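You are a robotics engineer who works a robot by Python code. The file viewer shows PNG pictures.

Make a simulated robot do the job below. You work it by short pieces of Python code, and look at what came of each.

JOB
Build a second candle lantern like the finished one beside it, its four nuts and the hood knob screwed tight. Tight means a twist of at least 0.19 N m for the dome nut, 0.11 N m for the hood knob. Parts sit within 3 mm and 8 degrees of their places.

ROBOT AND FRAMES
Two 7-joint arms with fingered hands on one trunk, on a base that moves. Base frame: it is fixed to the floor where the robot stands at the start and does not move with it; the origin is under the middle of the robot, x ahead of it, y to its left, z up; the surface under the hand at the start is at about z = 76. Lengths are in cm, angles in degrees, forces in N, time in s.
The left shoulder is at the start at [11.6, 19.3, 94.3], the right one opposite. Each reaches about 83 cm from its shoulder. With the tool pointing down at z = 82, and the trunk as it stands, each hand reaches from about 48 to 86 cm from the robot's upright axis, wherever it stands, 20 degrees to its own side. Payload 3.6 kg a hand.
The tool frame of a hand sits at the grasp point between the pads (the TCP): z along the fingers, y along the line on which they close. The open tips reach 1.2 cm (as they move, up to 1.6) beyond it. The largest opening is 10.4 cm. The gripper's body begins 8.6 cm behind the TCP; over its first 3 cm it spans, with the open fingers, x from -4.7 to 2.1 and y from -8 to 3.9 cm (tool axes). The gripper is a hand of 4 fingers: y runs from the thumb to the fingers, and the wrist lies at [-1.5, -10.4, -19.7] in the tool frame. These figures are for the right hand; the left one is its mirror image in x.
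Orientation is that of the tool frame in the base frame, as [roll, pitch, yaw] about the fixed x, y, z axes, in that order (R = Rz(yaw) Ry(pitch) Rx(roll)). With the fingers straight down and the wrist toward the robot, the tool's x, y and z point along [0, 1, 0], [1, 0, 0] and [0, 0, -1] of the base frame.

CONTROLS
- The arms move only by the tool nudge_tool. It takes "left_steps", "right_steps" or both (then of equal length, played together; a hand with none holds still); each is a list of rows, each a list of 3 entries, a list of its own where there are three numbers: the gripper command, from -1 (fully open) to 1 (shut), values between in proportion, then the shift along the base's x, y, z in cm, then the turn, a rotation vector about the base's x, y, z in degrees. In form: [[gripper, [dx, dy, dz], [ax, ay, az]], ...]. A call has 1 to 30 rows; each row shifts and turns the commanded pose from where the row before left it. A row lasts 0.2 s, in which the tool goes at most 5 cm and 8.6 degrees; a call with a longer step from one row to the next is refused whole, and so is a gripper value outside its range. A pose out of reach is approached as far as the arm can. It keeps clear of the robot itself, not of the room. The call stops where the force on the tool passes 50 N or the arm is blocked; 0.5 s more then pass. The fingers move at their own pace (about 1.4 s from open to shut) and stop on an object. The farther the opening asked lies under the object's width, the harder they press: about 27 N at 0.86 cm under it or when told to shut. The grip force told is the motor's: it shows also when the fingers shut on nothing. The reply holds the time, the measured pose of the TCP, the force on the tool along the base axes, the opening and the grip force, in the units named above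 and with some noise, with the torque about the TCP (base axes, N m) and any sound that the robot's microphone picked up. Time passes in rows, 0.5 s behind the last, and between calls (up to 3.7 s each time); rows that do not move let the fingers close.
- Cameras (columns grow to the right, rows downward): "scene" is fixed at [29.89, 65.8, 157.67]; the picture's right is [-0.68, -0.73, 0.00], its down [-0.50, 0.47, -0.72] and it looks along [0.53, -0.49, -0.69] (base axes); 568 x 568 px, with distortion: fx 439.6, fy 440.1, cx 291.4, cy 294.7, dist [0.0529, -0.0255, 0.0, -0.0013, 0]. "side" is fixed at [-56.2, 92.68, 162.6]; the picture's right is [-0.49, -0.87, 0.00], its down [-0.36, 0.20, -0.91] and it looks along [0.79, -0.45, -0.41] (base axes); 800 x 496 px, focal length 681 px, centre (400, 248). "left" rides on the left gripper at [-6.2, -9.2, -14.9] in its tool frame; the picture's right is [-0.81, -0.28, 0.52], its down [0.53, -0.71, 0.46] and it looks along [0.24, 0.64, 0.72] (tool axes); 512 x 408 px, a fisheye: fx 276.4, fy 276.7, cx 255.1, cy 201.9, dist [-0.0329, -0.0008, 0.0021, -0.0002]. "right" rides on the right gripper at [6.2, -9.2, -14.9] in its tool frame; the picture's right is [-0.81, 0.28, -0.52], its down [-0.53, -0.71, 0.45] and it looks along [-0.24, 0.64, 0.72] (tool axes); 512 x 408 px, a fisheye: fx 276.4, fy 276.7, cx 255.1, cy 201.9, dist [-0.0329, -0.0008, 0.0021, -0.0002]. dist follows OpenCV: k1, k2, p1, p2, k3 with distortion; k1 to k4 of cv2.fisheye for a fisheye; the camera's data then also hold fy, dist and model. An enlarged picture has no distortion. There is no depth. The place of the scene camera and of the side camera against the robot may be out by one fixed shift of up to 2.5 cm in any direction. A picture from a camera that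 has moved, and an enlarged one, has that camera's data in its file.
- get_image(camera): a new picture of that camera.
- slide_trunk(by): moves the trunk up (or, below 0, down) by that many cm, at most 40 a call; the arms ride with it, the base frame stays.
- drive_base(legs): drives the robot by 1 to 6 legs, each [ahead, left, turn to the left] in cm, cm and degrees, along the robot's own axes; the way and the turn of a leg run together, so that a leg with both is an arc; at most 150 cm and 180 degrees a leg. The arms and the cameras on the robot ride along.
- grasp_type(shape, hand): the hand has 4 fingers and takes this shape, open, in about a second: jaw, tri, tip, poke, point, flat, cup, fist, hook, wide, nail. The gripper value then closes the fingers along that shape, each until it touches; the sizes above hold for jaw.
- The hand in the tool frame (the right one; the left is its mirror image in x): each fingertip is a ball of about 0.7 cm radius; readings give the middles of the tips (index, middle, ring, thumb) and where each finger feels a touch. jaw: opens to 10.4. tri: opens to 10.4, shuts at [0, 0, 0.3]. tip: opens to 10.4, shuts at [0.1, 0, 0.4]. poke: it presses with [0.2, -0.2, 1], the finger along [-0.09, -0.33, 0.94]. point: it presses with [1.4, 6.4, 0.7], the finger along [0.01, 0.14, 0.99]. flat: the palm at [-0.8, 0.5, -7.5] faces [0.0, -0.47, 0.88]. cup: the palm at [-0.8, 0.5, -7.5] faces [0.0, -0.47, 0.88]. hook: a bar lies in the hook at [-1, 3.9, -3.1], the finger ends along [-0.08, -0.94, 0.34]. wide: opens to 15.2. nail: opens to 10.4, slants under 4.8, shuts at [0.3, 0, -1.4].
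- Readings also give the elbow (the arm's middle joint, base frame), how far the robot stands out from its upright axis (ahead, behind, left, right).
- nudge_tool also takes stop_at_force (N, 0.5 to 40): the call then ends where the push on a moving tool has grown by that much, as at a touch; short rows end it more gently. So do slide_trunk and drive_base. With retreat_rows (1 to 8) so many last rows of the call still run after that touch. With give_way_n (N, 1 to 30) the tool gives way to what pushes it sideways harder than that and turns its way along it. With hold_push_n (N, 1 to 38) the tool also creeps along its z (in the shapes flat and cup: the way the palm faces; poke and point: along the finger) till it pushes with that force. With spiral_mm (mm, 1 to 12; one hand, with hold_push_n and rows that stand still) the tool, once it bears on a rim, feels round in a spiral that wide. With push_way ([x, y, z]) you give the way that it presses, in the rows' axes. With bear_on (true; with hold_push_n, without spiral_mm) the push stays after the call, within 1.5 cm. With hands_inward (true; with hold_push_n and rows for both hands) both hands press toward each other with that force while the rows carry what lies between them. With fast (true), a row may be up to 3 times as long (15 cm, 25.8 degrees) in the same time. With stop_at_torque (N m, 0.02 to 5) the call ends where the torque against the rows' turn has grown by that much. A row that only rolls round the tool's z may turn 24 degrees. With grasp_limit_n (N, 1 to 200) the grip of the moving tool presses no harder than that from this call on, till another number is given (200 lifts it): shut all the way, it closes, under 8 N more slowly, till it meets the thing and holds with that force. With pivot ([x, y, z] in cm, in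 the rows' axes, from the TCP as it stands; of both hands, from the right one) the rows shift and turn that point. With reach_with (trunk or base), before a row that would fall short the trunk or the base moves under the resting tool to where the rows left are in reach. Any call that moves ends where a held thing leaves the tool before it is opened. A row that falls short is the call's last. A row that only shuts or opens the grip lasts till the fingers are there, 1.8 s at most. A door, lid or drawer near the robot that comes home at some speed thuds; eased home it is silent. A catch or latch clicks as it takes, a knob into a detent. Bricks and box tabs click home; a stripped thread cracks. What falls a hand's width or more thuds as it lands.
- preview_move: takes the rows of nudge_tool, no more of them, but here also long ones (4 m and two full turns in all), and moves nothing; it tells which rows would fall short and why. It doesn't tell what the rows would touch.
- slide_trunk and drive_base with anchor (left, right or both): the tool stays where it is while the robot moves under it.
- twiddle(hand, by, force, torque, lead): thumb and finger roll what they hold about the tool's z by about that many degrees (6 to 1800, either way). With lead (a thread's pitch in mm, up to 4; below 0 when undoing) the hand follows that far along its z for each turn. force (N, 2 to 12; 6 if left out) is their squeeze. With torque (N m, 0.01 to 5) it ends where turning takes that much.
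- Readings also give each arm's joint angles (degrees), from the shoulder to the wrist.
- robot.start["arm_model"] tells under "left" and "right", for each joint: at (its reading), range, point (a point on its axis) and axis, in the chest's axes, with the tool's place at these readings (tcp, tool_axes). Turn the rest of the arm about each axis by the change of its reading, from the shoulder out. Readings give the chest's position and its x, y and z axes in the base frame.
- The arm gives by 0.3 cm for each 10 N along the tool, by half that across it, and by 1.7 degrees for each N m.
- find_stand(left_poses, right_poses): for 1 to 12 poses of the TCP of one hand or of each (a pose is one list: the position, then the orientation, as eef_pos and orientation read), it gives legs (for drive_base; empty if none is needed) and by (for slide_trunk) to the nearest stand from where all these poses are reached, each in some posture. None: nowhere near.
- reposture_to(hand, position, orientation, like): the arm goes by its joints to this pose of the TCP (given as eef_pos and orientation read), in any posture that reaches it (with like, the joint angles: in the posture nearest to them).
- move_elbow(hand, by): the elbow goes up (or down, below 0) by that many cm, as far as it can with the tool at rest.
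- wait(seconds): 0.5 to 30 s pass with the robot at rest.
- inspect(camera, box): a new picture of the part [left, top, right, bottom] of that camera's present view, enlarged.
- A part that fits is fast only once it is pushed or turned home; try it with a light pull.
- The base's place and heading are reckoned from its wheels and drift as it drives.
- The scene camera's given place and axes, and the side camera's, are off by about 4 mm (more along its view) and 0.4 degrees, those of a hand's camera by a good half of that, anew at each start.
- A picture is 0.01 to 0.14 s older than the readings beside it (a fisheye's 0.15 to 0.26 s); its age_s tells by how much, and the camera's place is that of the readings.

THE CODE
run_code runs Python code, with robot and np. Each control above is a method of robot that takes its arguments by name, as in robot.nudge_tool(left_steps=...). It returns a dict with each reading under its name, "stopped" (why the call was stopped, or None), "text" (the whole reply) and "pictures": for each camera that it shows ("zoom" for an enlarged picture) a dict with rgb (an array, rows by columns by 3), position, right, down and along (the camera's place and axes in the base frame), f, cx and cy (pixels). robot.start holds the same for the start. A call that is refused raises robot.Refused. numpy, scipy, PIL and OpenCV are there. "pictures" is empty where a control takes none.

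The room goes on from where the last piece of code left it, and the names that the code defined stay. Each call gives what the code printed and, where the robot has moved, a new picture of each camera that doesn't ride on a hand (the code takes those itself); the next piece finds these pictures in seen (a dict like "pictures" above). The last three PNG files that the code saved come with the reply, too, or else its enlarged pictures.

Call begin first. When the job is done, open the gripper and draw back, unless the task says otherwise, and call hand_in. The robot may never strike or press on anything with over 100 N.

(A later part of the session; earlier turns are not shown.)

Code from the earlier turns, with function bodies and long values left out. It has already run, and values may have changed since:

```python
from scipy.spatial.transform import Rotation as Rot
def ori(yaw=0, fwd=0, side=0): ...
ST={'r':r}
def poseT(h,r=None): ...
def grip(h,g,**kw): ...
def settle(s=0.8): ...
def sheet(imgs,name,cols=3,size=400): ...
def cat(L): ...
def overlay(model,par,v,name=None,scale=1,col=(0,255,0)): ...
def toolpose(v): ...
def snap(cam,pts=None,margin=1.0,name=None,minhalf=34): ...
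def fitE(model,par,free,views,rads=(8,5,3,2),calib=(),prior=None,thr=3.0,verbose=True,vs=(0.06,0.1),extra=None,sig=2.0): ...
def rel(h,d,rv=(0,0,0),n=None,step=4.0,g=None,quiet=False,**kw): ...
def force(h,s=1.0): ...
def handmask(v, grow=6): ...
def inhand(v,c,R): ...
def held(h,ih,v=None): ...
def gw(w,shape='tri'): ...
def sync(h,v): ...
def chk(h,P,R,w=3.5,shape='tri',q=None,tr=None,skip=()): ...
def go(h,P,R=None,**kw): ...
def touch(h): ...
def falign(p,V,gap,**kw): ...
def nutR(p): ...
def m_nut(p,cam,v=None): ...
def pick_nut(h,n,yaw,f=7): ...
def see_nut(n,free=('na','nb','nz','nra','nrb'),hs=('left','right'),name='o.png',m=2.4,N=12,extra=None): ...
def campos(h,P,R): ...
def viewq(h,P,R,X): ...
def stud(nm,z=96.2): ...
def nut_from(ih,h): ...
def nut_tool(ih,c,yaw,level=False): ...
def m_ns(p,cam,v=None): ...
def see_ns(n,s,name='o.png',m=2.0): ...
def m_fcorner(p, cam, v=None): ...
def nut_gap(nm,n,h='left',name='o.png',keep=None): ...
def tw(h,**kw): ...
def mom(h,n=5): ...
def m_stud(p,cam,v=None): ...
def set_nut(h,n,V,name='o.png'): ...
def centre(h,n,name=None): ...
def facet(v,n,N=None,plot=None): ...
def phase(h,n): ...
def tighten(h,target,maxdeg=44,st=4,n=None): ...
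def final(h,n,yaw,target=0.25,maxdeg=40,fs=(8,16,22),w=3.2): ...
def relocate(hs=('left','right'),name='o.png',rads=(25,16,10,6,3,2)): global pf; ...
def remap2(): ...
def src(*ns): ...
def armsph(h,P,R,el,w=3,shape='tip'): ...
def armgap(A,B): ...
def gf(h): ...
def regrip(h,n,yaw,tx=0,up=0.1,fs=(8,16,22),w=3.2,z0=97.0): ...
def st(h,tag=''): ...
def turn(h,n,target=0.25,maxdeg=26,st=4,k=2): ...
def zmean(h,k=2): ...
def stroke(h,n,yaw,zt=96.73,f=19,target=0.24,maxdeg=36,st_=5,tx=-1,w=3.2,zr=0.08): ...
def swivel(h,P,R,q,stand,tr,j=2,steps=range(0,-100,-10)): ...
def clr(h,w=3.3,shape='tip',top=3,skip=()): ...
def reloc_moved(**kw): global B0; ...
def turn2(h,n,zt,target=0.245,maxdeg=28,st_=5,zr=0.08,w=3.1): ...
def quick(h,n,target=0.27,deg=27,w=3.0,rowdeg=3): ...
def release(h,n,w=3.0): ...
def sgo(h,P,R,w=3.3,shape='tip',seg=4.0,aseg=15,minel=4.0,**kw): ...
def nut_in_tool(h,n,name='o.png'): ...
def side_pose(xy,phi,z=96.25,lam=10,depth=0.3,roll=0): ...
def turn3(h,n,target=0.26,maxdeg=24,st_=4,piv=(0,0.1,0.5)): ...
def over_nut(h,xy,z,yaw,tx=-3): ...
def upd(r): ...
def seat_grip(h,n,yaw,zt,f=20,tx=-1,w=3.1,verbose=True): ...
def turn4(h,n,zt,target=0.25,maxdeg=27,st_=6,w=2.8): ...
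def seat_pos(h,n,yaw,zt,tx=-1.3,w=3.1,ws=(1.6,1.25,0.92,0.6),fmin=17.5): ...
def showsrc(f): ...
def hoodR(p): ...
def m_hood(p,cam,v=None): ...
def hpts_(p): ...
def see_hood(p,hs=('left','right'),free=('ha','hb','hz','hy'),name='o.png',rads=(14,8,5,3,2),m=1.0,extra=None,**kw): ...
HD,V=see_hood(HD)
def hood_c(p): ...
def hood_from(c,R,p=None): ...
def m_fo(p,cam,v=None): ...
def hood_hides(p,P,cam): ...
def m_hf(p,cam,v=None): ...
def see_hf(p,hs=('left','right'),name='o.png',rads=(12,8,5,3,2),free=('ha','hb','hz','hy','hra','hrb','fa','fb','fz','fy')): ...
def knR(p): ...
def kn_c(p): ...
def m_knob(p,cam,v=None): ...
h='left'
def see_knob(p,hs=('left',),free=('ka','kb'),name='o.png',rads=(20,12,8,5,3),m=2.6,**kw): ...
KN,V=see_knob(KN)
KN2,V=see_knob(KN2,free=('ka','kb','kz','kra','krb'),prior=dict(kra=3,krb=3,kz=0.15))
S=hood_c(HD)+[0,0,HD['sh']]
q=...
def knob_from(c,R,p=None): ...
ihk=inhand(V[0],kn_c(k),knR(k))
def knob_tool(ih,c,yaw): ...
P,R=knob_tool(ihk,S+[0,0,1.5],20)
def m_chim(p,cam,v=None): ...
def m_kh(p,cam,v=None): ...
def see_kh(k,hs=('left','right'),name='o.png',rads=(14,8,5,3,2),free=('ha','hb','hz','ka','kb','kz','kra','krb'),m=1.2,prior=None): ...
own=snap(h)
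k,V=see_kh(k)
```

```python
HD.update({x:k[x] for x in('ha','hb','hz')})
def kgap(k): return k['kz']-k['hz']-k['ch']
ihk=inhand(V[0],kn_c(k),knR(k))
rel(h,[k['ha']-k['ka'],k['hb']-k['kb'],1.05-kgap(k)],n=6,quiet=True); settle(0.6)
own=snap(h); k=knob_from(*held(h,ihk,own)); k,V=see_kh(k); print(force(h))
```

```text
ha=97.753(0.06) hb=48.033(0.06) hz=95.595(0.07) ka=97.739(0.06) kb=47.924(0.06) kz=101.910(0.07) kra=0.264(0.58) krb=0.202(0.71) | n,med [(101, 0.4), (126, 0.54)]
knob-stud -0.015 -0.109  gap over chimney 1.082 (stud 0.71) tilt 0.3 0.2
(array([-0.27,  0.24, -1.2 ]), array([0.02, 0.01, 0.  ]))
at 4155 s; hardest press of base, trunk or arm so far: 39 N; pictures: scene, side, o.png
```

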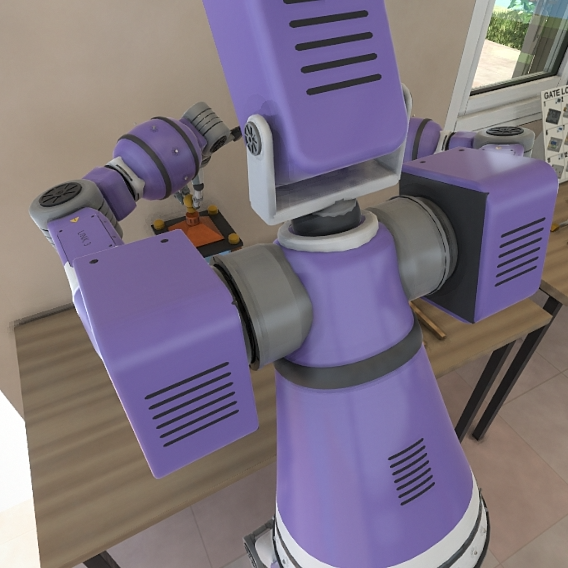

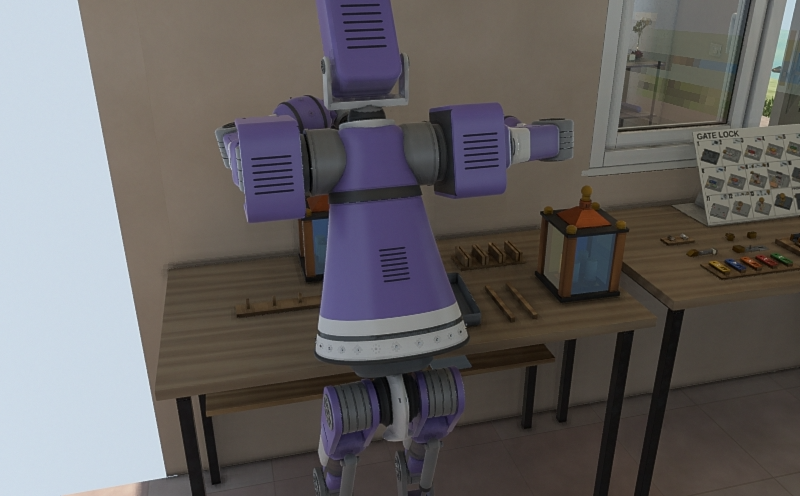

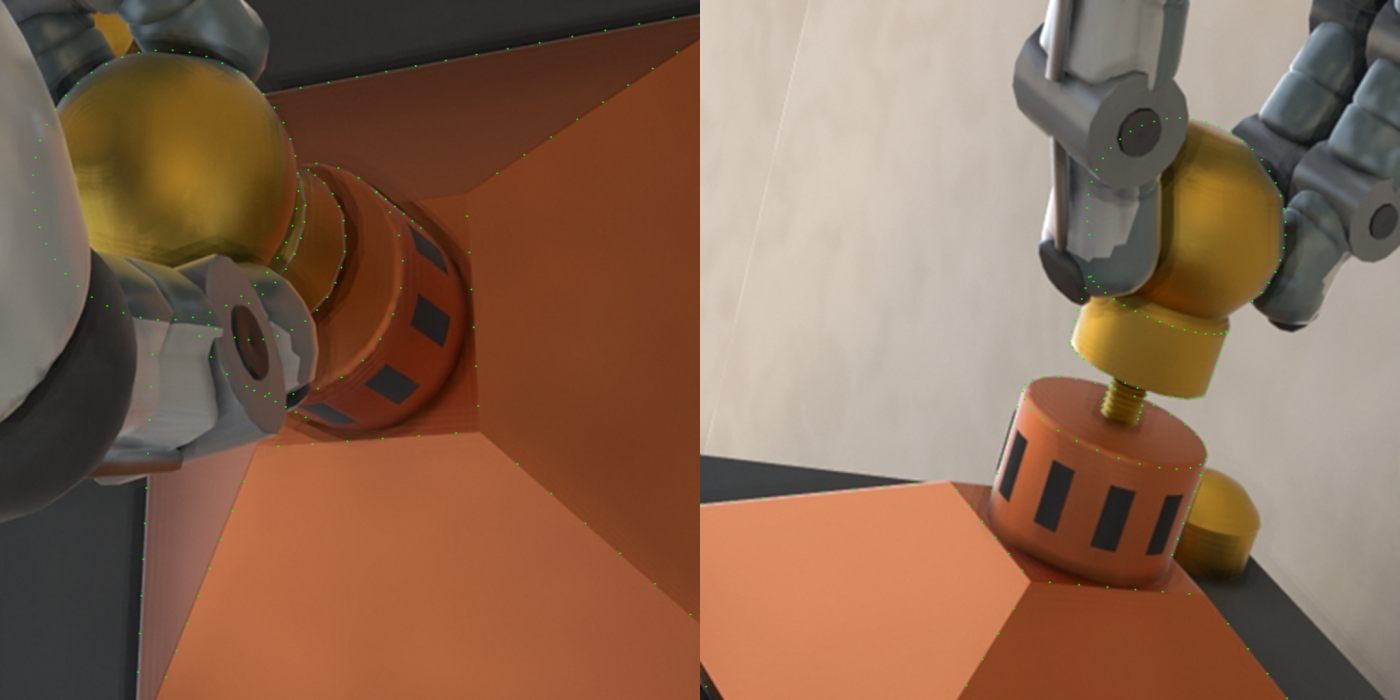

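```python
ihk=inhand(V[0],kn_c(k),knR(k))
rel(h,[0.7*(k['ha']-k['ka']),0.7*(k['hb']-k['kb']),-0.15],n=2,quiet=True)
r=rel(h,[0,0,-1.0],n=12,stop_at_force=3); settle(0.5); print(force(h),touch(h))
own=snap(h); k=knob_from(*held(h,ihk,own)); k,V=see_kh(k)
```

```text
left t=4159 stop stopped in row 11 (left hand): the force on the tool changed by as much as was asked; the commanded pose now lies on the row's line, as far along as the tool got T [ 97.75  48.03 103.57] rv [-0.7 -0.6 20.2] F [-0.1  0.2 -2.6] M [-0.02 -0.01  0.01] w 2.1 f 9.1 j [101  11 -81  78  43 -92  84]
(array([-0.34, -0.29, -2.8 ]), array([-0.02, -0.01,  0.01])) [[-0.52, 1.22, 0.16], [0.67, 1.19, 0.27], None, [-0.1, -1.3, -0.12]]
ha=97.835(0.06) hb=48.014(0.06) hz=95.642(0.07) ka=97.846(0.06) kb=48.052(0.06) kz=101.258(0.07) kra=0.812(0.53) krb=-0.833(0.68) | n,med [(92, 0.38), (110, 0.56)]
knob-stud 0.011 0.038  gap over chimney 0.382 (stud 0.71) tilt 0.8 -0.8
at 4160 s; hardest press of base, trunk or arm so far: 39 N; pictures: scene, side, o.png
```

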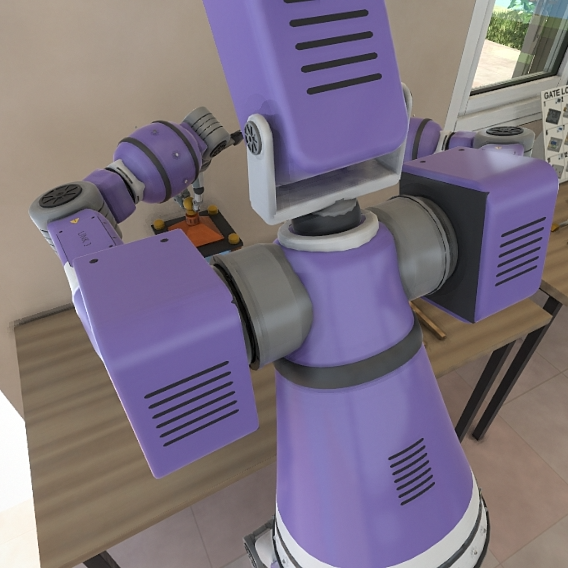

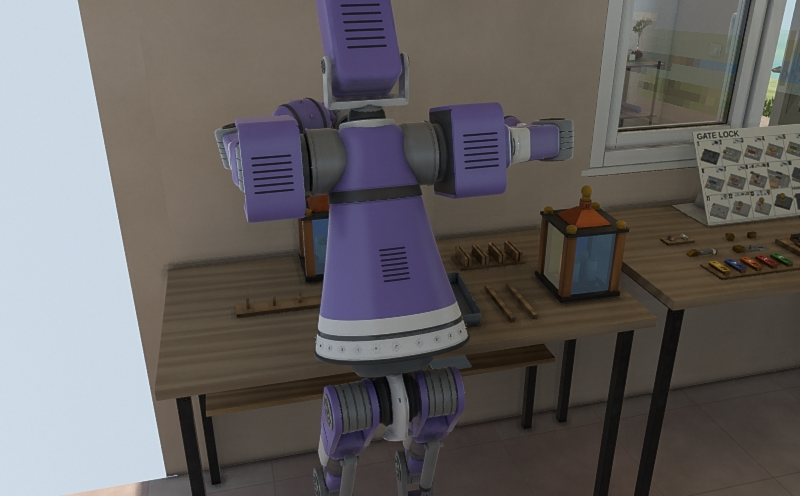

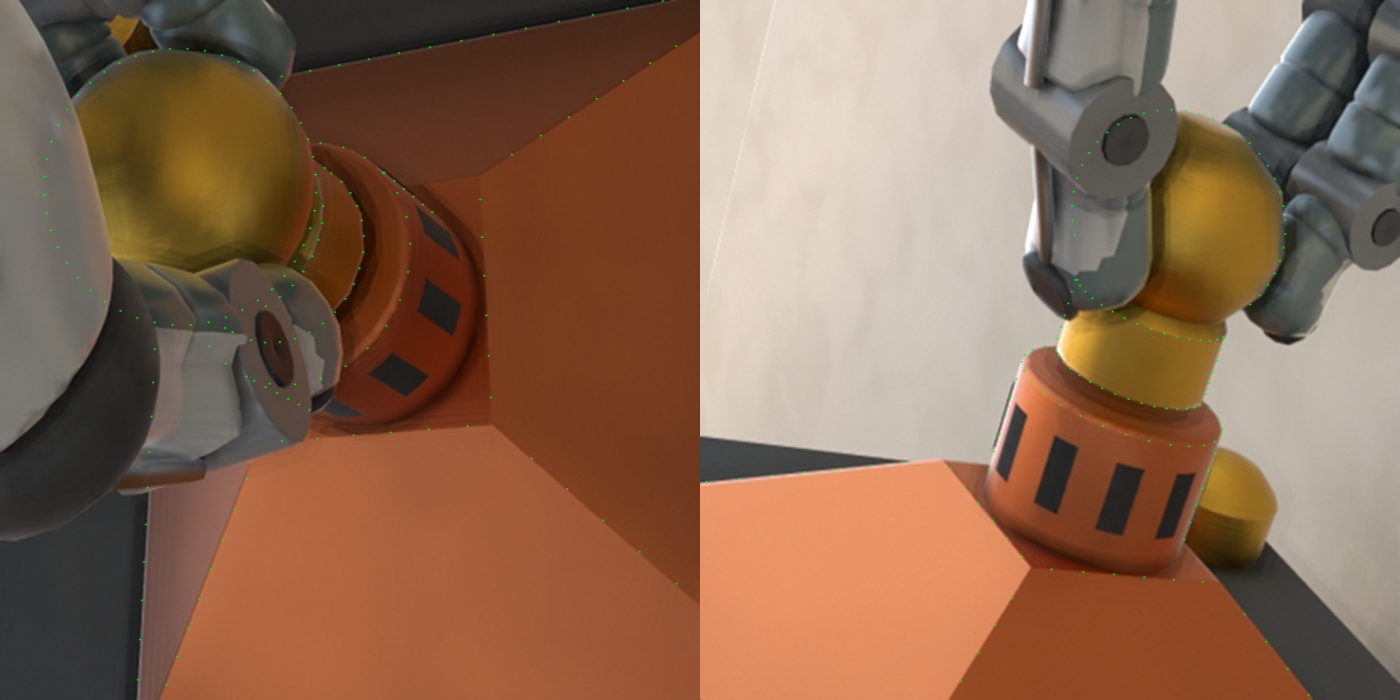

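```python
rel(h,[0,0,-0.1],n=2,quiet=True); print(zmean(h))
for i in range(4):
    r=rel(h,[0,0,-0.007],[0,0,-24],n=4,quiet=True,stop_at_torque=0.08); p_,F,M=zmean(h)
    print(r['stopped'],p_,F,M,[l for l in r['text'].split('\n') if 'sound' in l or 'heard' in l])
    if r['stopped'] or np.linalg.norm(F)>6: break
    dz=np.clip((F[2]-0.5)*0.03,-0.08,0.08)
    if abs(dz)>0.03: rel(h,[0,0,dz],n=1,quiet=True)
k,V=see_kh(k); print(touch(h))
```

```text
(array([ 97.75,  47.94, 103.48]), array([-1.11, -0.91, -0.85]), array([0.02, 0.02, 0.02]))
None [ 97.74  47.99 103.5 ] [-0.85 -1.3  -1.4 ] [ 0.02 -0.03  0.04] []
None [ 97.69  48.02 103.4 ] [-0.63 -0.37 -0.4 ] [ 0.   -0.01  0.  ] []
None [ 97.7   48.02 103.43] [ 0.34 -0.12 -1.85] [0.01 0.01 0.03] []
None [ 97.77  48.   103.29] [-0.27  0.45 -0.25] [-0.01 -0.01  0.06] []
ha=97.773(0.06) hb=47.964(0.06) hz=95.616(0.07) ka=97.797(0.06) kb=47.966(0.06) kz=101.191(0.07) kra=0.346(0.71) krb=-0.275(0.44) | n,med [(73, 0.68), (106, 0.59)]
knob-stud 0.025 0.002  gap over chimney 0.342 (stud 0.71) tilt 0.3 -0.3
[[-0.72, 1.09, 0.23], [0.59, 1.19, 0.22], None, [0.03, -1.39, -0.12]]
at 4171 s; hardest press of base, trunk or arm so far: 39 N; pictures: scene, side, o.png
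```

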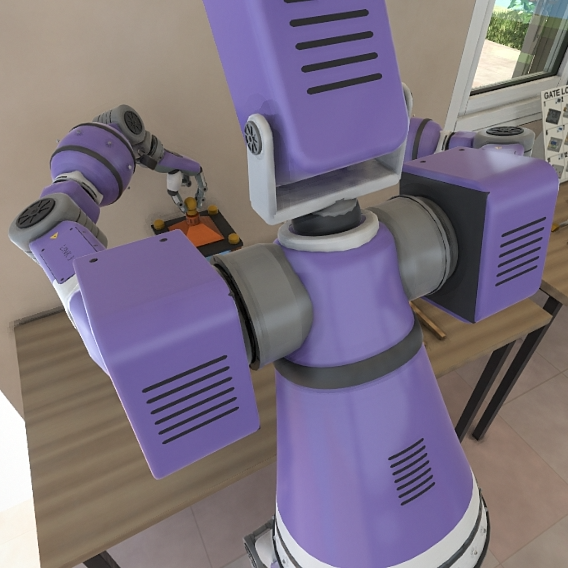

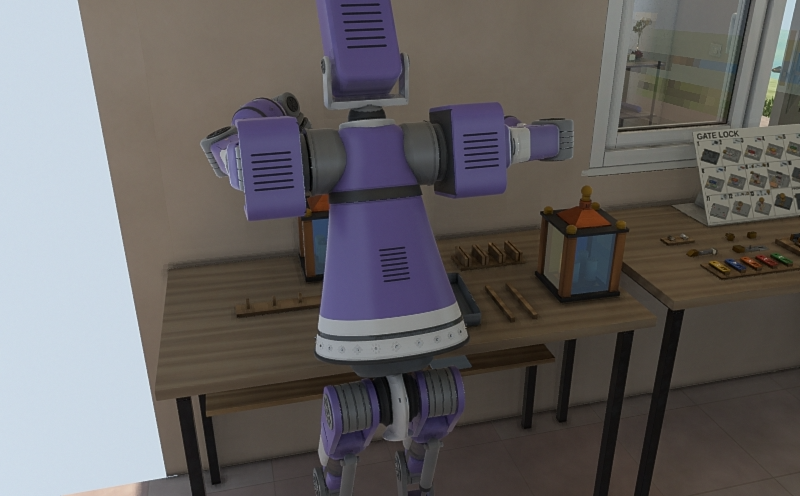

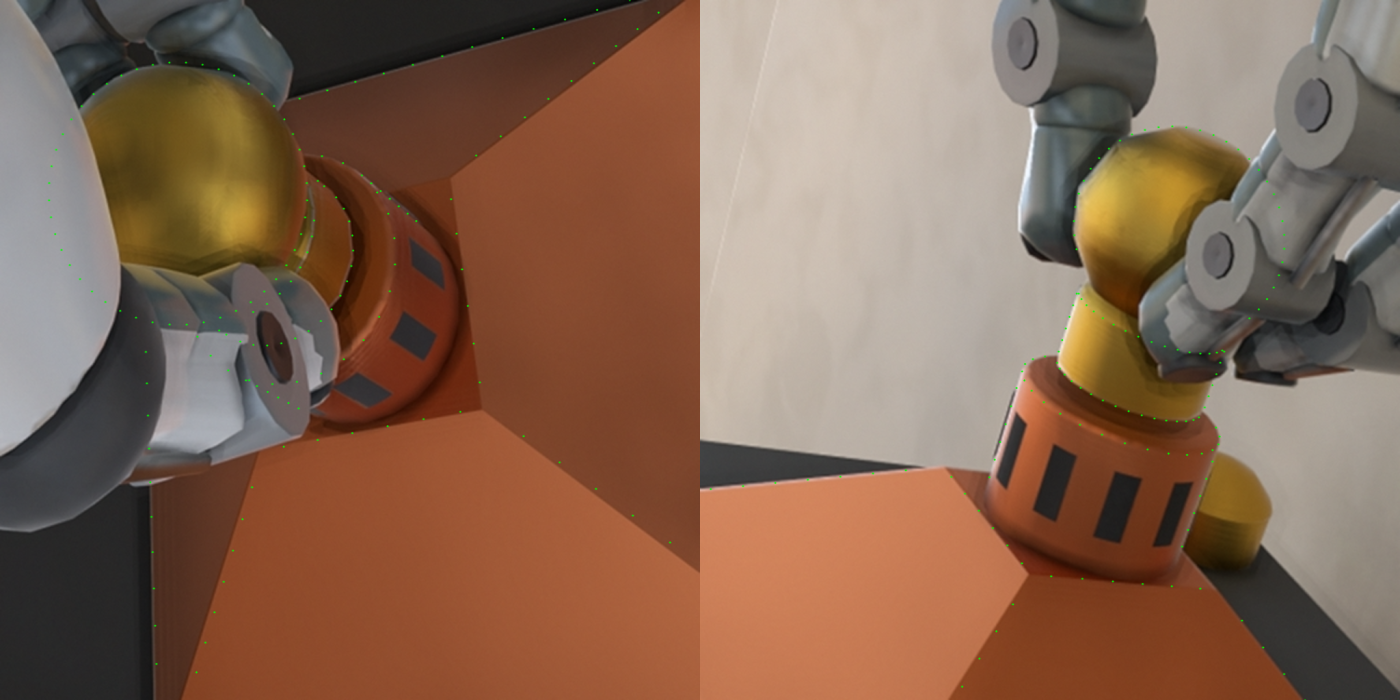

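```python
def sounds(r): return [l for l in r['text'].split('\n') if 'sound' in l or 'heard' in l or 'crack' in l or 'click' in l or 'thud' in l]
def kstroke(k,y0=25,deg=100,f=8,lim=0.06,zo=0.33,name=None):
    grip(h,gw(3.9)); c=np.array([k['ha'],k['hb'],k['kz']+k['kc']+zo]); R=ori(y0)
    go(h,c-R@np.array([0,0.03,0]),R,astep=8); settle(0.5)
    k,V=see_kh(dict(k,ka=k['ha'],kb=k['hb'],kra=0,krb=0),name=name,rads=(10,6,4,3,2)); sync(h,V[0]); HD.update({x:k[x] for x in('ha','hb','hz')})
    c=np.array([k['ha'],k['hb'],k['kz']+k['kc']+zo]); P0,R0=toolpose(V[0]); d=c-R@np.array([0,0.03,0])-P0
    if np.linalg.norm(d)>0.08: rel(h,d*0.8,n=1,quiet=True)
    grip(h,1,grasp_limit_n=f); p_,F,M=zmean(h,1); T=touch(h); print(' grip',p_,F,M,gf(h),T)
    if not T or not T[3] or not (T[0] and T[1]) or np.linalg.norm(F)>5: return k,'bad grip'
    n_=int(np.ceil(deg/6))
    r=rel(h,[0,0,-0.1*deg/360],[0,0,-deg],n=n_,quiet=True,stop_at_torque=lim); p_,F,M=zmean(h,1)
    yw=Rot.from_matrix(poseT(h)[1]@ori(0).T).as_rotvec(degrees=True)[2]
    print(' end yaw %.0f'%yw,p_,F,M,(r['stopped'] or '')[:60],sounds(r))
    k['kz']-=0.1*(y0-yw)/360
    return k,r['stopped']
for i in range(3):
    k,s=kstroke(k,name='o.png')
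    if s: print(s); break
```

```text
ha=97.758(0.06) hb=47.984(0.06) hz=95.576(0.07) ka=97.783(0.06) kb=48.003(0.06) kz=101.146(0.06) kra=0.099(0.47) krb=-0.214(0.42) | n,med [(99, 0.55), (116, 0.64)]
knob-stud 0.026 0.019  gap over chimney 0.337 (stud 0.71) tilt 0.1 -0.2
 grip [ 97.76  47.98 103.87] [-0.28  1.48  0.3 ] [ 0.   -0.04  0.02] 7.6 [[-0.64, 1.29, 0.19], [0.65, 1.36, 0.26], None, [0.02, -1.52, 0.15]]
 end yaw -75 [ 97.72  47.99 103.81] [-0.82 -0.01  0.1 ] [-0.01  0.02  0.02]  []
ha=97.833(0.06) hb=47.933(0.06) hz=95.580(0.07) ka=97.856(0.06) kb=47.961(0.06) kz=101.120(0.06) kra=0.224(0.47) krb=-0.210(0.41) | n,med [(100, 0.58), (114, 0.58)]
knob-stud 0.023 0.028  gap over chimney 0.307 (stud 0.71) tilt 0.2 -0.2
 grip [ 97.84  47.99 103.86] [-0.37  0.63  0.3 ] [-0.03  0.    0.02] 7.9 [[-0.72, 1.21, 0.19], [0.68, 1.28, 0.23], None, [0.01, -1.48, -0.01]]
 end yaw -75 [ 97.79  47.93 103.94] [-0.04 -0.63  0.  ] [0.   0.   0.02]  []
ha=97.809(0.06) hb=47.927(0.06) hz=95.568(0.07) ka=97.821(0.06) kb=47.949(0.06) kz=101.086(0.06) kra=0.196(0.45) krb=0.035(0.44) | n,med [(95, 0.59), (116, 0.55)]
knob-stud 0.011 0.022  gap over chimney 0.286 (stud 0.71) tilt 0.2 0.0
 grip [ 97.64  47.84 103.78] [0.7  0.08 0.5 ] [0.01 0.   0.02] 7.5 [[-0.64, 1.19, 0.27], [0.62, 1.32, 0.25], None, [0.02, -1.45, 0.17]]
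 end yaw -75 [ 97.63  47.83 103.76] [-0.42  0.41  0.1 ] [0.01 0.   0.  ]  []
at 4209 s; hardest press of base, trunk or arm so far: 39 N; pictures: scene, side, o.png
```

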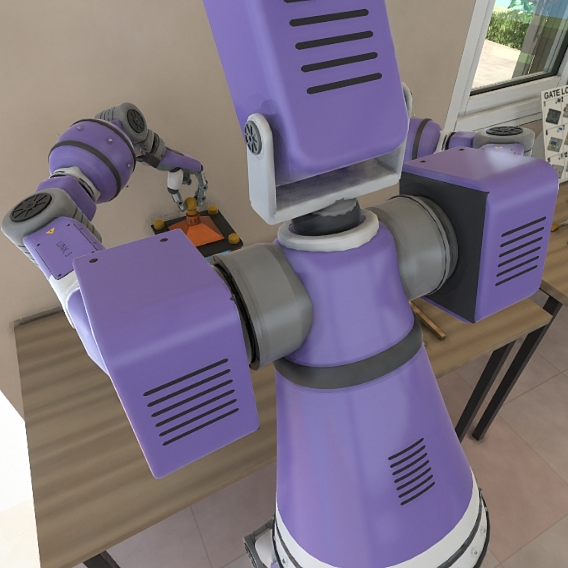

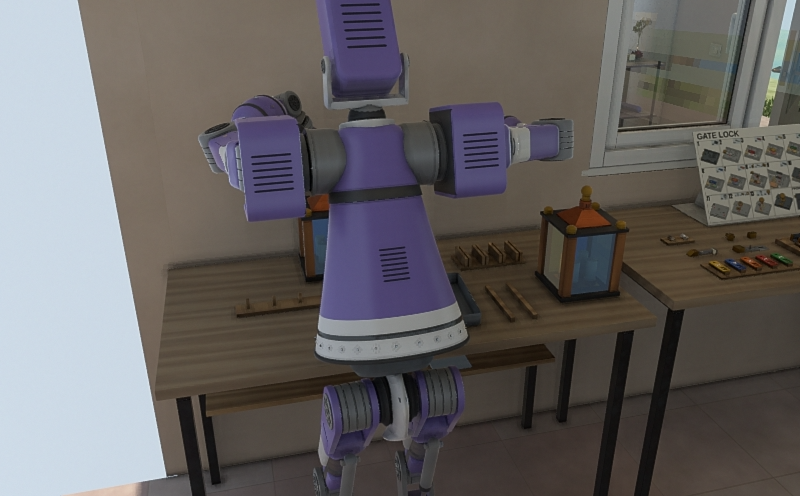

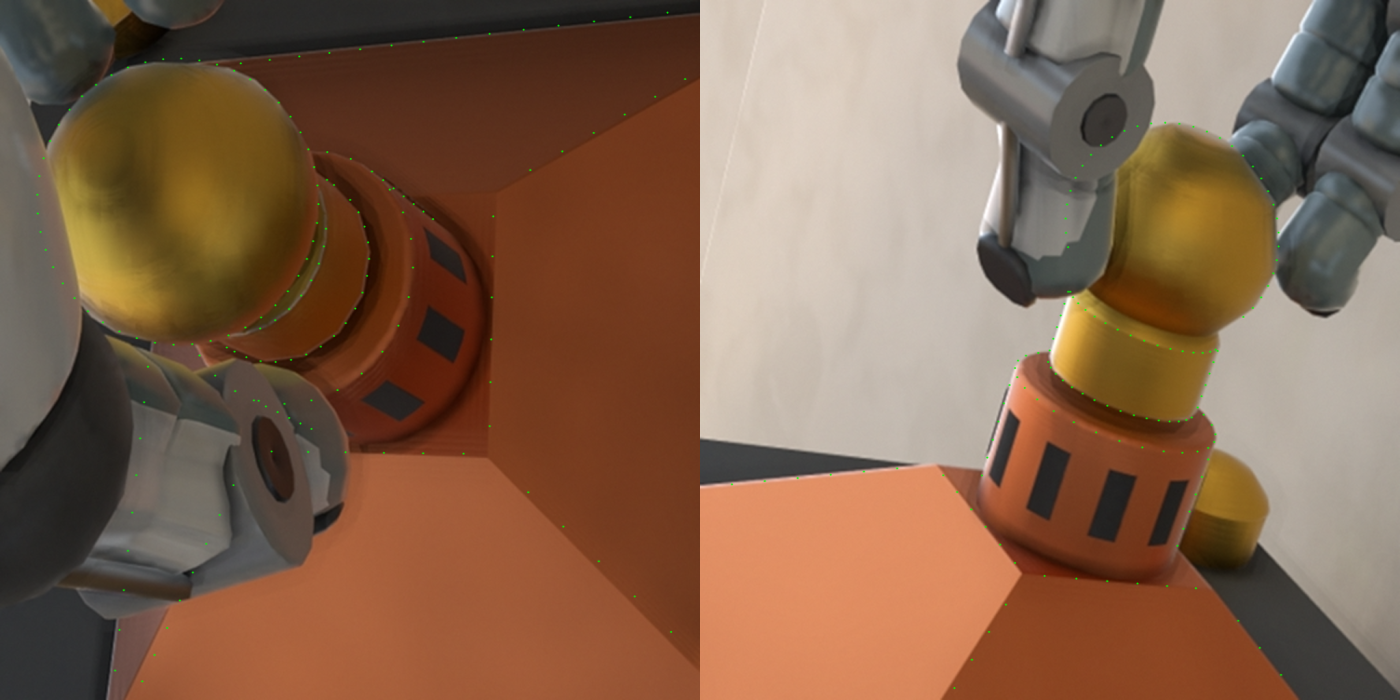

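```python
for i in range(7):
    k,s=kstroke(k,name='o.png')
    if s: print(s); break
```

```text
ha=97.789(0.06) hb=47.926(0.06) hz=95.586(0.07) ka=97.810(0.06) kb=47.954(0.06) kz=101.074(0.07) kra=0.362(0.47) krb=-0.061(0.43) | n,med [(99, 0.71), (115, 0.61)]
knob-stud 0.021 0.028  gap over chimney 0.255 (stud 0.71) tilt 0.4 -0.1
 grip [ 97.86  48.01 103.67] [ 1.14  0.4  -0.2 ] [ 0.02 -0.    0.01] 8.0 [[-0.63, 1.26, 0.28], [0.55, 1.31, 0.23], None, [0.06, -1.5, 0.07]]
 end yaw -75 [ 97.96  47.74 103.93] [ 0.46  0.63 -0.4 ] [-0.   -0.02  0.04]  []
ha=97.805(0.06) hb=47.825(0.06) hz=95.619(0.06) ka=97.836(0.06) kb=47.857(0.06) kz=101.072(0.06) kra=0.379(0.46) krb=-0.064(0.40) | n,med [(112, 0.61), (117, 0.61)]
knob-stud 0.031 0.032  gap over chimney 0.220 (stud 0.71) tilt 0.4 -0.1
 grip [ 97.8   47.78 103.7 ] [-0.34 -0.29  0.5 ] [ 0.01 -0.01 -0.05] 7.1 [[-0.56, 1.09, 0.11], [0.83, 1.34, 0.26], None, [-0.04, -1.49, 0.07]]
 end yaw -75 [ 97.76  47.77 103.74] [-0.19 -0.05  0.1 ] [-0.02  0.    0.05]  []
ha=97.887(0.06) hb=47.837(0.06) hz=95.642(0.07) ka=97.915(0.06) kb=47.865(0.06) kz=101.073(0.06) kra=0.335(0.47) krb=-0.258(0.43) | n,med [(112, 0.6), (116, 0.53)]
knob-stud 0.027 0.029  gap over chimney 0.198 (stud 0.71) tilt 0.3 -0.3
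 grip [ 97.78  47.81 103.71] [ 0.2  -0.36  0.3 ] [ 0.04  0.   -0.01] 6.3 [[-0.61, 1.28, 0.16], [0.71, 1.28, 0.22], None, [-0.04, -1.5, 0.13]]
 end yaw -75 [ 97.75  47.78 103.71] [-0.58  0.26  0.  ] [-0.   -0.02  0.03]  []
ha=97.782(0.06) hb=47.880(0.06) hz=95.562(0.07) ka=97.808(0.06) kb=47.906(0.06) kz=100.972(0.06) kra=0.343(0.47) krb=-0.165(0.43) | n,med [(102, 0.66), (116, 0.55)]
knob-stud 0.026 0.026  gap over chimney 0.177 (stud 0.71) tilt 0.3 -0.2
 grip [ 97.86  47.87 103.73] [ 0.35 -0.94 -0.2 ] [ 0.01  0.01 -0.01] 8.3 [[-0.63, 1.35, 0.19], [0.68, 1.24, 0.18], None, [0.03, -1.48, 0.14]]
 end yaw -75 [ 97.72  47.85 103.61] [-1.91  1.78 -0.1 ] [0.03 0.03 0.04]  []
ha=97.825(0.06) hb=47.835(0.06) hz=95.622(0.07) ka=97.852(0.06) kb=47.864(0.06) kz=101.000(0.07) kra=0.248(0.47) krb=-0.354(0.41) | n,med [(107, 0.67), (118, 0.57)]
knob-stud 0.028 0.029  gap over chimney 0.145 (stud 0.71) tilt 0.2 -0.4
 grip [ 97.93  47.77 103.68] [-0.75 -0.71 -0.1 ] [ 0.01  0.03 -0.01] 7.7 [[-0.72, 1.4, 0.2], [0.7, 1.47, 0.1], None, [0.01, -1.45, 0.14]]
 end yaw -75 [ 97.88  47.8  103.69] [-0.43  1.65  0.9 ] [0.03 0.02 0.02]  []
ha=97.839(0.06) hb=47.889(0.06) hz=95.622(0.07) ka=97.863(0.06) kb=47.925(0.06) kz=100.968(0.06) kra=0.366(0.46) krb=-0.083(0.47) | n,med [(110, 0.62), (112, 0.62)]
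knob-stud 0.024 0.036  gap over chimney 0.113 (stud 0.71) tilt 0.4 -0.1
 grip [ 97.95  47.72 103.59] [0.17 0.15 0.6 ] [ 0.02 -0.    0.02] 7.6 [[-0.66, 1.29, 0.19], [0.57, 1.29, 0.18], None, [-0.04, -1.46, 0.1]]
 end yaw -75 [ 97.72  47.76 103.64] [0.7  0.49 0.5 ] [-0.02 -0.01  0.02]  []
ha=97.891(0.06) hb=47.906(0.06) hz=95.621(0.07) ka=97.918(0.06) kb=47.935(0.06) kz=100.950(0.06) kra=0.374(0.47) krb=-0.134(0.45) | n,med [(101, 0.68), (115, 0.73)]
knob-stud 0.027 0.030  gap over chimney 0.096 (stud 0.71) tilt 0.4 -0.1
 grip [ 97.85  47.71 103.59] [-0.31 -0.39  0.3 ] [ 0.05 -0.01 -0.04] 6.8 [[-0.63, 1.27, 0.2], [0.64, 1.25, 0.14], None, [0.05, -1.56, 0.1]]
 end yaw -70 [ 97.75  47.87 103.58] [ 0.29 -0.34  0.4 ] [-0.01  0.01  0.06] stopped in row 17 (left hand): the torque grew by the amount []
stopped in row 17 (left hand): the torque grew by the amount asked; the commanded pose is now the measured one
at 4291 s; hardest press of base, trunk or arm so far: 39 N; pictures: scene, side, o.png
```

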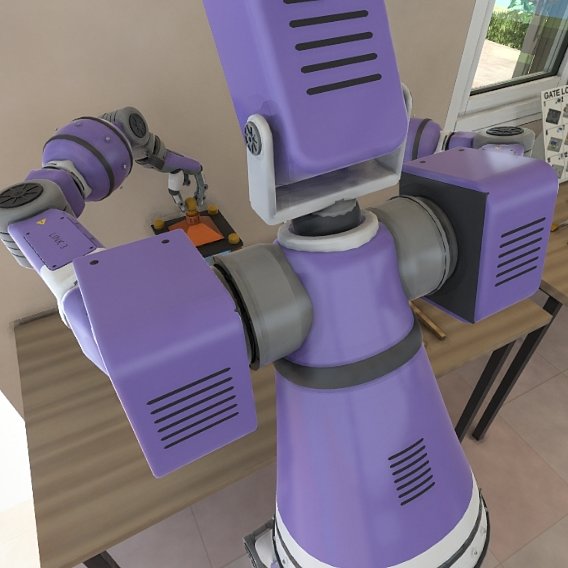

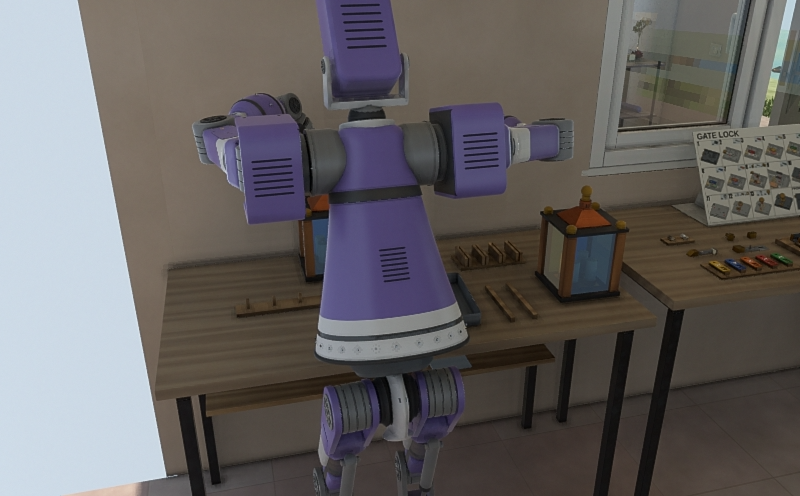

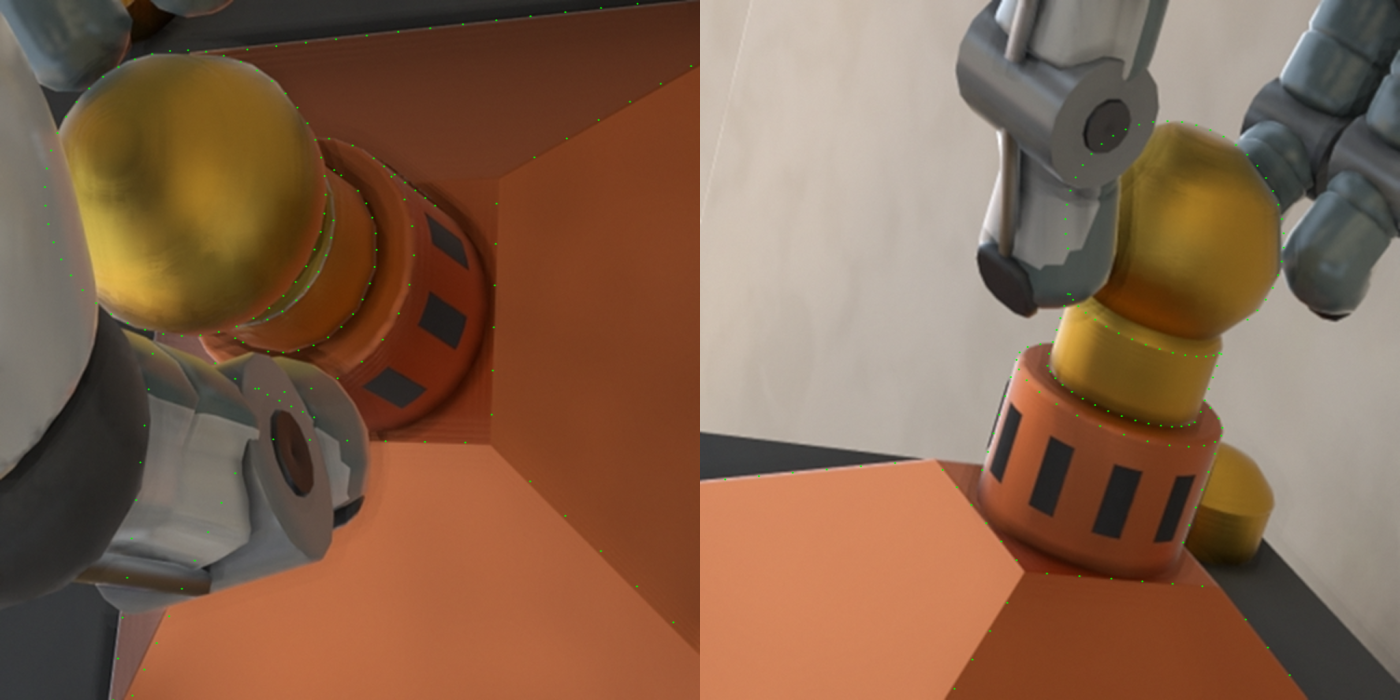

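```python
def kgrip(k,y0,f,zo=0.3):
    grip(h,gw(3.9)); c=np.array([k['ha'],k['hb'],k['kz']+k['kc']+zo]); R=ori(y0)
    go(h,c-R@np.array([0,0.0,0]),R,astep=8); settle(0.5)
    k,V=see_kh(dict(k,ka=k['ha'],kb=k['hb'],kra=0,krb=0),name=None,rads=(10,6,4,3,2),free=('ha','hb','hz','hy','ka','kb','kz','kra','krb')); sync(h,V[0]); HD.update({x:k[x] for x in('ha','hb','hz','hy')})
    c=np.array([k['ha'],k['hb'],k['kz']+k['kc']+zo]); P0,R0=toolpose(V[0]); d=c-P0
    if np.linalg.norm(d)>0.06: rel(h,d*0.8,n=1,quiet=True)
    print('free',zmean(h,3))
    grip(h,1,grasp_limit_n=7); settle(0.5); grip(h,1,grasp_limit_n=f); print(' grip',zmean(h,3),gf(h),touch(h),ST['r'][h+'_fingertips'])
    return k
def kturn(target,maxdeg=45,st_=4):
    tot=0; last=0; F=zmean(h,1)[1]
    while tot<maxdeg:
        s_=st_ if last<target-0.04 else st_*0.6
        dz=np.clip((F[2]-1.2)*0.025,-0.06,0.04) if abs(F[2]-1.2)>0.8 else 0
        r=rel(h,[0,0,dz],[0,0,-s_],n=2,quiet=True,stop_at_torque=0.15); tot+=s_
        p_,F,M=zmean(h,3); last=M[2]; T=touch(h); th=ST['r'][h+'_fingertips'][3]
        print('%.0f Mz %.3f'%(tot,last),M[:2],'F',F.round(1),p_,'g',gf(h),T and [T[i] and T[i][2] for i in(0,1,3)],'th',th,(r['stopped'] or '')[:40],sounds(r))
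        if last>target or np.linalg.norm(F)>6 or not(T and T[0] and T[1] and T[3]) or abs(th[0])>0.5: break
    return last
k=kgrip(k,0,16)
kturn(0.145)
k2,V=see_kh(k,free=('ha','hb','hz','hy','hra','hrb','ka','kb','kz','kra','krb'))
```

```text
ha=97.829(0.06) hb=47.853(0.06) hz=95.618(0.06) hy=-2.145(0.17) ka=97.853(0.06) kb=47.889(0.06) kz=100.912(0.06) kra=0.424(0.46) krb=-0.233(0.47) | n,med [(109, 0.3), (123, 0.54)]
knob-stud 0.024 0.035  gap over chimney 0.061 (stud 0.71) tilt 0.4 -0.2
free (array([ 97.78,  47.92, 103.6 ]), array([0.49, 0.09, 0.47]), array([ 0.01, -0.02, -0.01]))
 grip (array([ 97.85,  47.89, 103.63]), array([-0.23, -0.3 ,  0.1 ]), array([-0.02, -0.  ,  0.  ])) 16.3 [[-0.69, 1.26, 0.19], [0.73, 1.4, 0.26], None, [0.03, -1.37, 0.13]] [[-0.89, 1.76, 0.39], [0.91, 1.81, 0.32], [2.48, -0.38, -6.57], [0.03, -1.82, 0.29]]
4 Mz 0.067 [0.01 0.01] F [-0.6  0.3 -0. ] [ 97.81  47.91 103.58] g 15.7 [0.19, 0.16, 0.0] th [-0.1, -1.71, 0.38]  []
8 Mz 0.107 [-0. -0.] F [-0.1  0.4 -0.1] [ 97.77  47.89 103.48] g 15.6 [0.18, 0.15, 0.03] th [-0.1, -1.71, 0.38]  []
10 Mz 0.143 [0.03 0.  ] F [-0.2  0.4 -0.3] [ 97.89  47.87 103.67] g 16.1 [0.18, 0.11, 0.02] th [-0.04, -1.71, 0.24]  []
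13 Mz 0.143 [ 0.01 -0.02] F [0.4 0.  0.1] [ 97.78  48.02 103.55] g 16.5 [0.23, 0.11, 0.01] th [-0.04, -1.71, 0.24]  []
15 Mz 0.147 [ 0.02 -0.02] F [-0.1 -0.3  0.3] [ 97.8   48.02 103.56] g 16.0 [0.2, 0.1, 0.07] th [-0.04, -1.71, 0.24]  []
ha=97.780(0.06) hb=47.952(0.06) hz=95.797(0.06) hy=-2.499(0.19) hra=0.066(0.16) hrb=0.930(0.19) ka=97.904(0.06) kb=47.982(0.06) kz=101.093(0.06) kra=0.675(0.49) krb=0.193(0.55) | n,med [(95, 0.2), (115, 0.42)]
knob-stud 0.124 0.030  gap over chimney 0.063 (stud 0.71) tilt 0.7 0.2
at 4314 s; hardest press of base, trunk or arm so far: 39 N; pictures: scene, side, o.png
```

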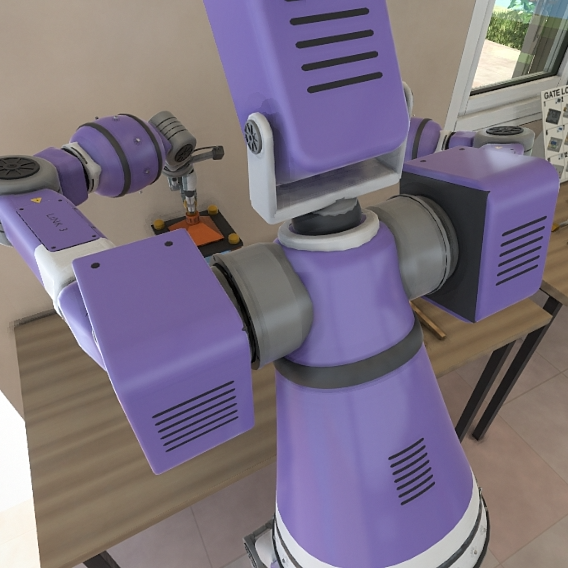

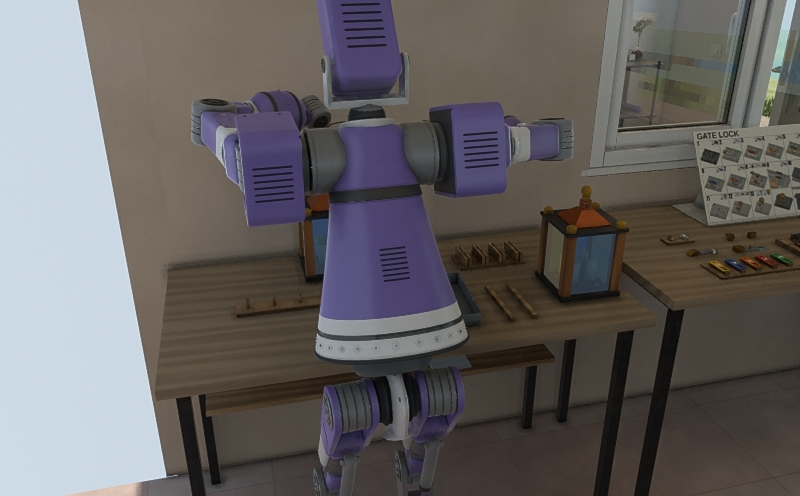

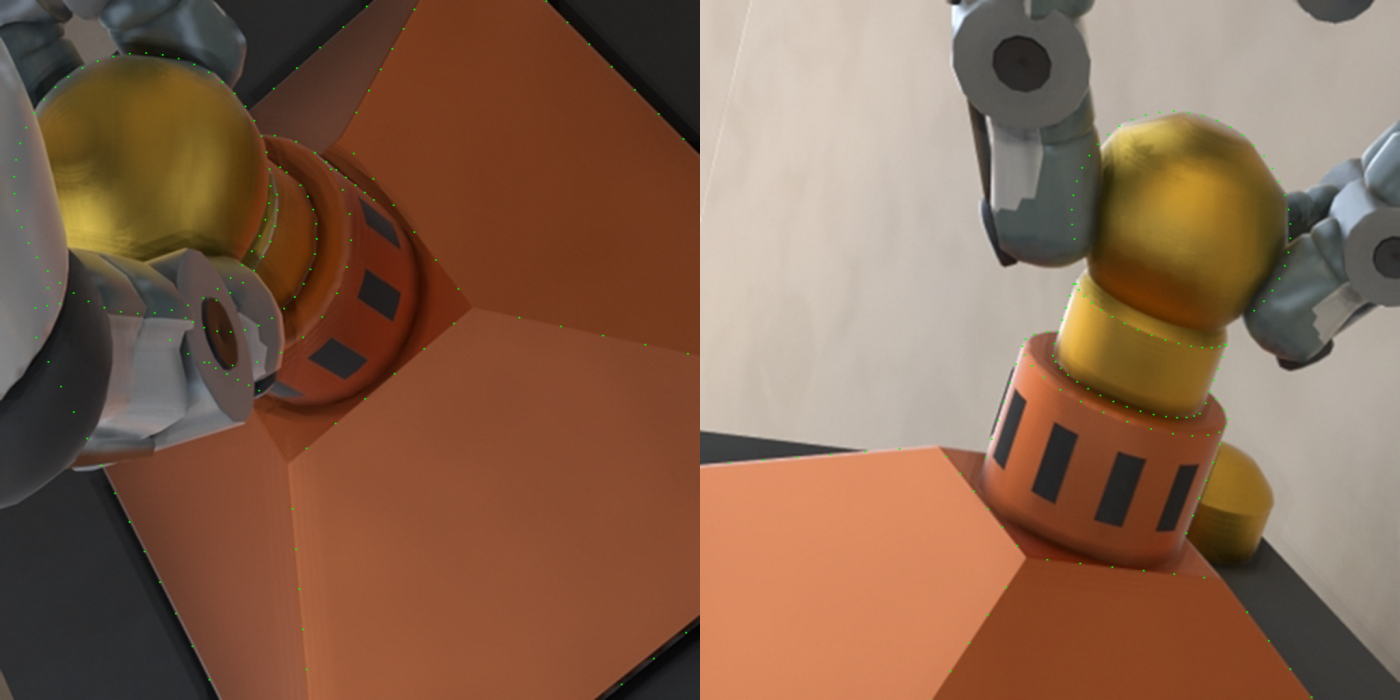

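```python
rel(h,[0,0,0],[0,0,5],n=2,quiet=True); print(zmean(h,3))
for i in range(8):
    rel(h,[0,0,-0.06],n=1,quiet=True); p_,F,M=zmean(h,2); print(p_,F,M,touch(h))
    if F[2]>3: break
k2,V=see_kh(k,free=('ha','hb','hz','hy','hra','hrb','ka','kb','kz','kra','krb'))
```

```text
(array([ 97.83,  47.9 , 103.57]), array([ 0.52,  0.1 , -0.27]), array([-0.01, -0.02,  0.1 ]))
[ 97.77  47.83 103.43] [-0.34 -0.09 -0.3 ] [ 0.03  0.   -0.01] [[-0.62, 1.2, 0.19], [0.58, 1.26, 0.03], None, [-0.02, -1.41, -0.03]]
[ 97.77  47.84 103.42] [ 0.   -0.41  0.3 ] [-0.01  0.02 -0.03] [[-0.61, 1.24, 0.18], [0.59, 1.27, 0.17], None, [0.0, -1.4, 0.04]]
[ 97.76  47.86 103.37] [-0.78  0.62  0.3 ] [0.03 0.02 0.  ] [[-0.58, 1.2, 0.14], [0.63, 1.26, 0.13], None, [0.04, -1.39, 0.04]]
[ 97.87  47.92 103.24] [-0.13  0.12  1.1 ] [-0.02 -0.01 -0.04] [[-0.7, 1.07, 0.25], [0.68, 1.1, 0.14], None, [-0.14, -1.42, -0.06]]
[ 97.87  47.85 103.25] [-0.1  -0.23  0.35] [-0.02 -0.01 -0.05] [[-0.63, 1.08, 0.14], [0.76, 1.23, 0.11], None, [-0.07, -1.41, -0.13]]
[ 97.72  47.9  103.15] [ 0.58 -0.26  1.7 ] [-0.02 -0.03 -0.06] [[-0.71, 1.09, 0.2], [0.76, 1.16, 0.11], None, [-0.06, -1.27, -0.05]]
[ 97.7   47.9  103.14] [-0.95  0.07  1.4 ] [ 0.01 -0.04 -0.04] [[-0.69, 1.11, 0.18], [0.69, 1.2, 0.04], None, [-0.15, -1.25, -0.11]]
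[ 97.69  47.9  103.11] [-0.4   0.57  1.9 ] [-0.04 -0.03 -0.03] [[-0.73, 1.08, 0.16], [0.63, 1.16, 0.06], None, [-0.16, -1.23, -0.14]]
ha=97.847(0.06) hb=47.940(0.06) hz=95.624(0.06) hy=-1.627(0.19) hra=0.165(0.16) hrb=-0.089(0.19) ka=97.868(0.06) kb=47.962(0.06) kz=100.920(0.06) kra=0.564(0.52) krb=-0.742(0.60) | n,med [(92, 0.15), (113, 0.52)]
knob-stud 0.021 0.022  gap over chimney 0.063 (stud 0.71) tilt 0.6 -0.7
at 4328 s; hardest press of base, trunk or arm so far: 39 N; pictures: scene, side, o.png
```

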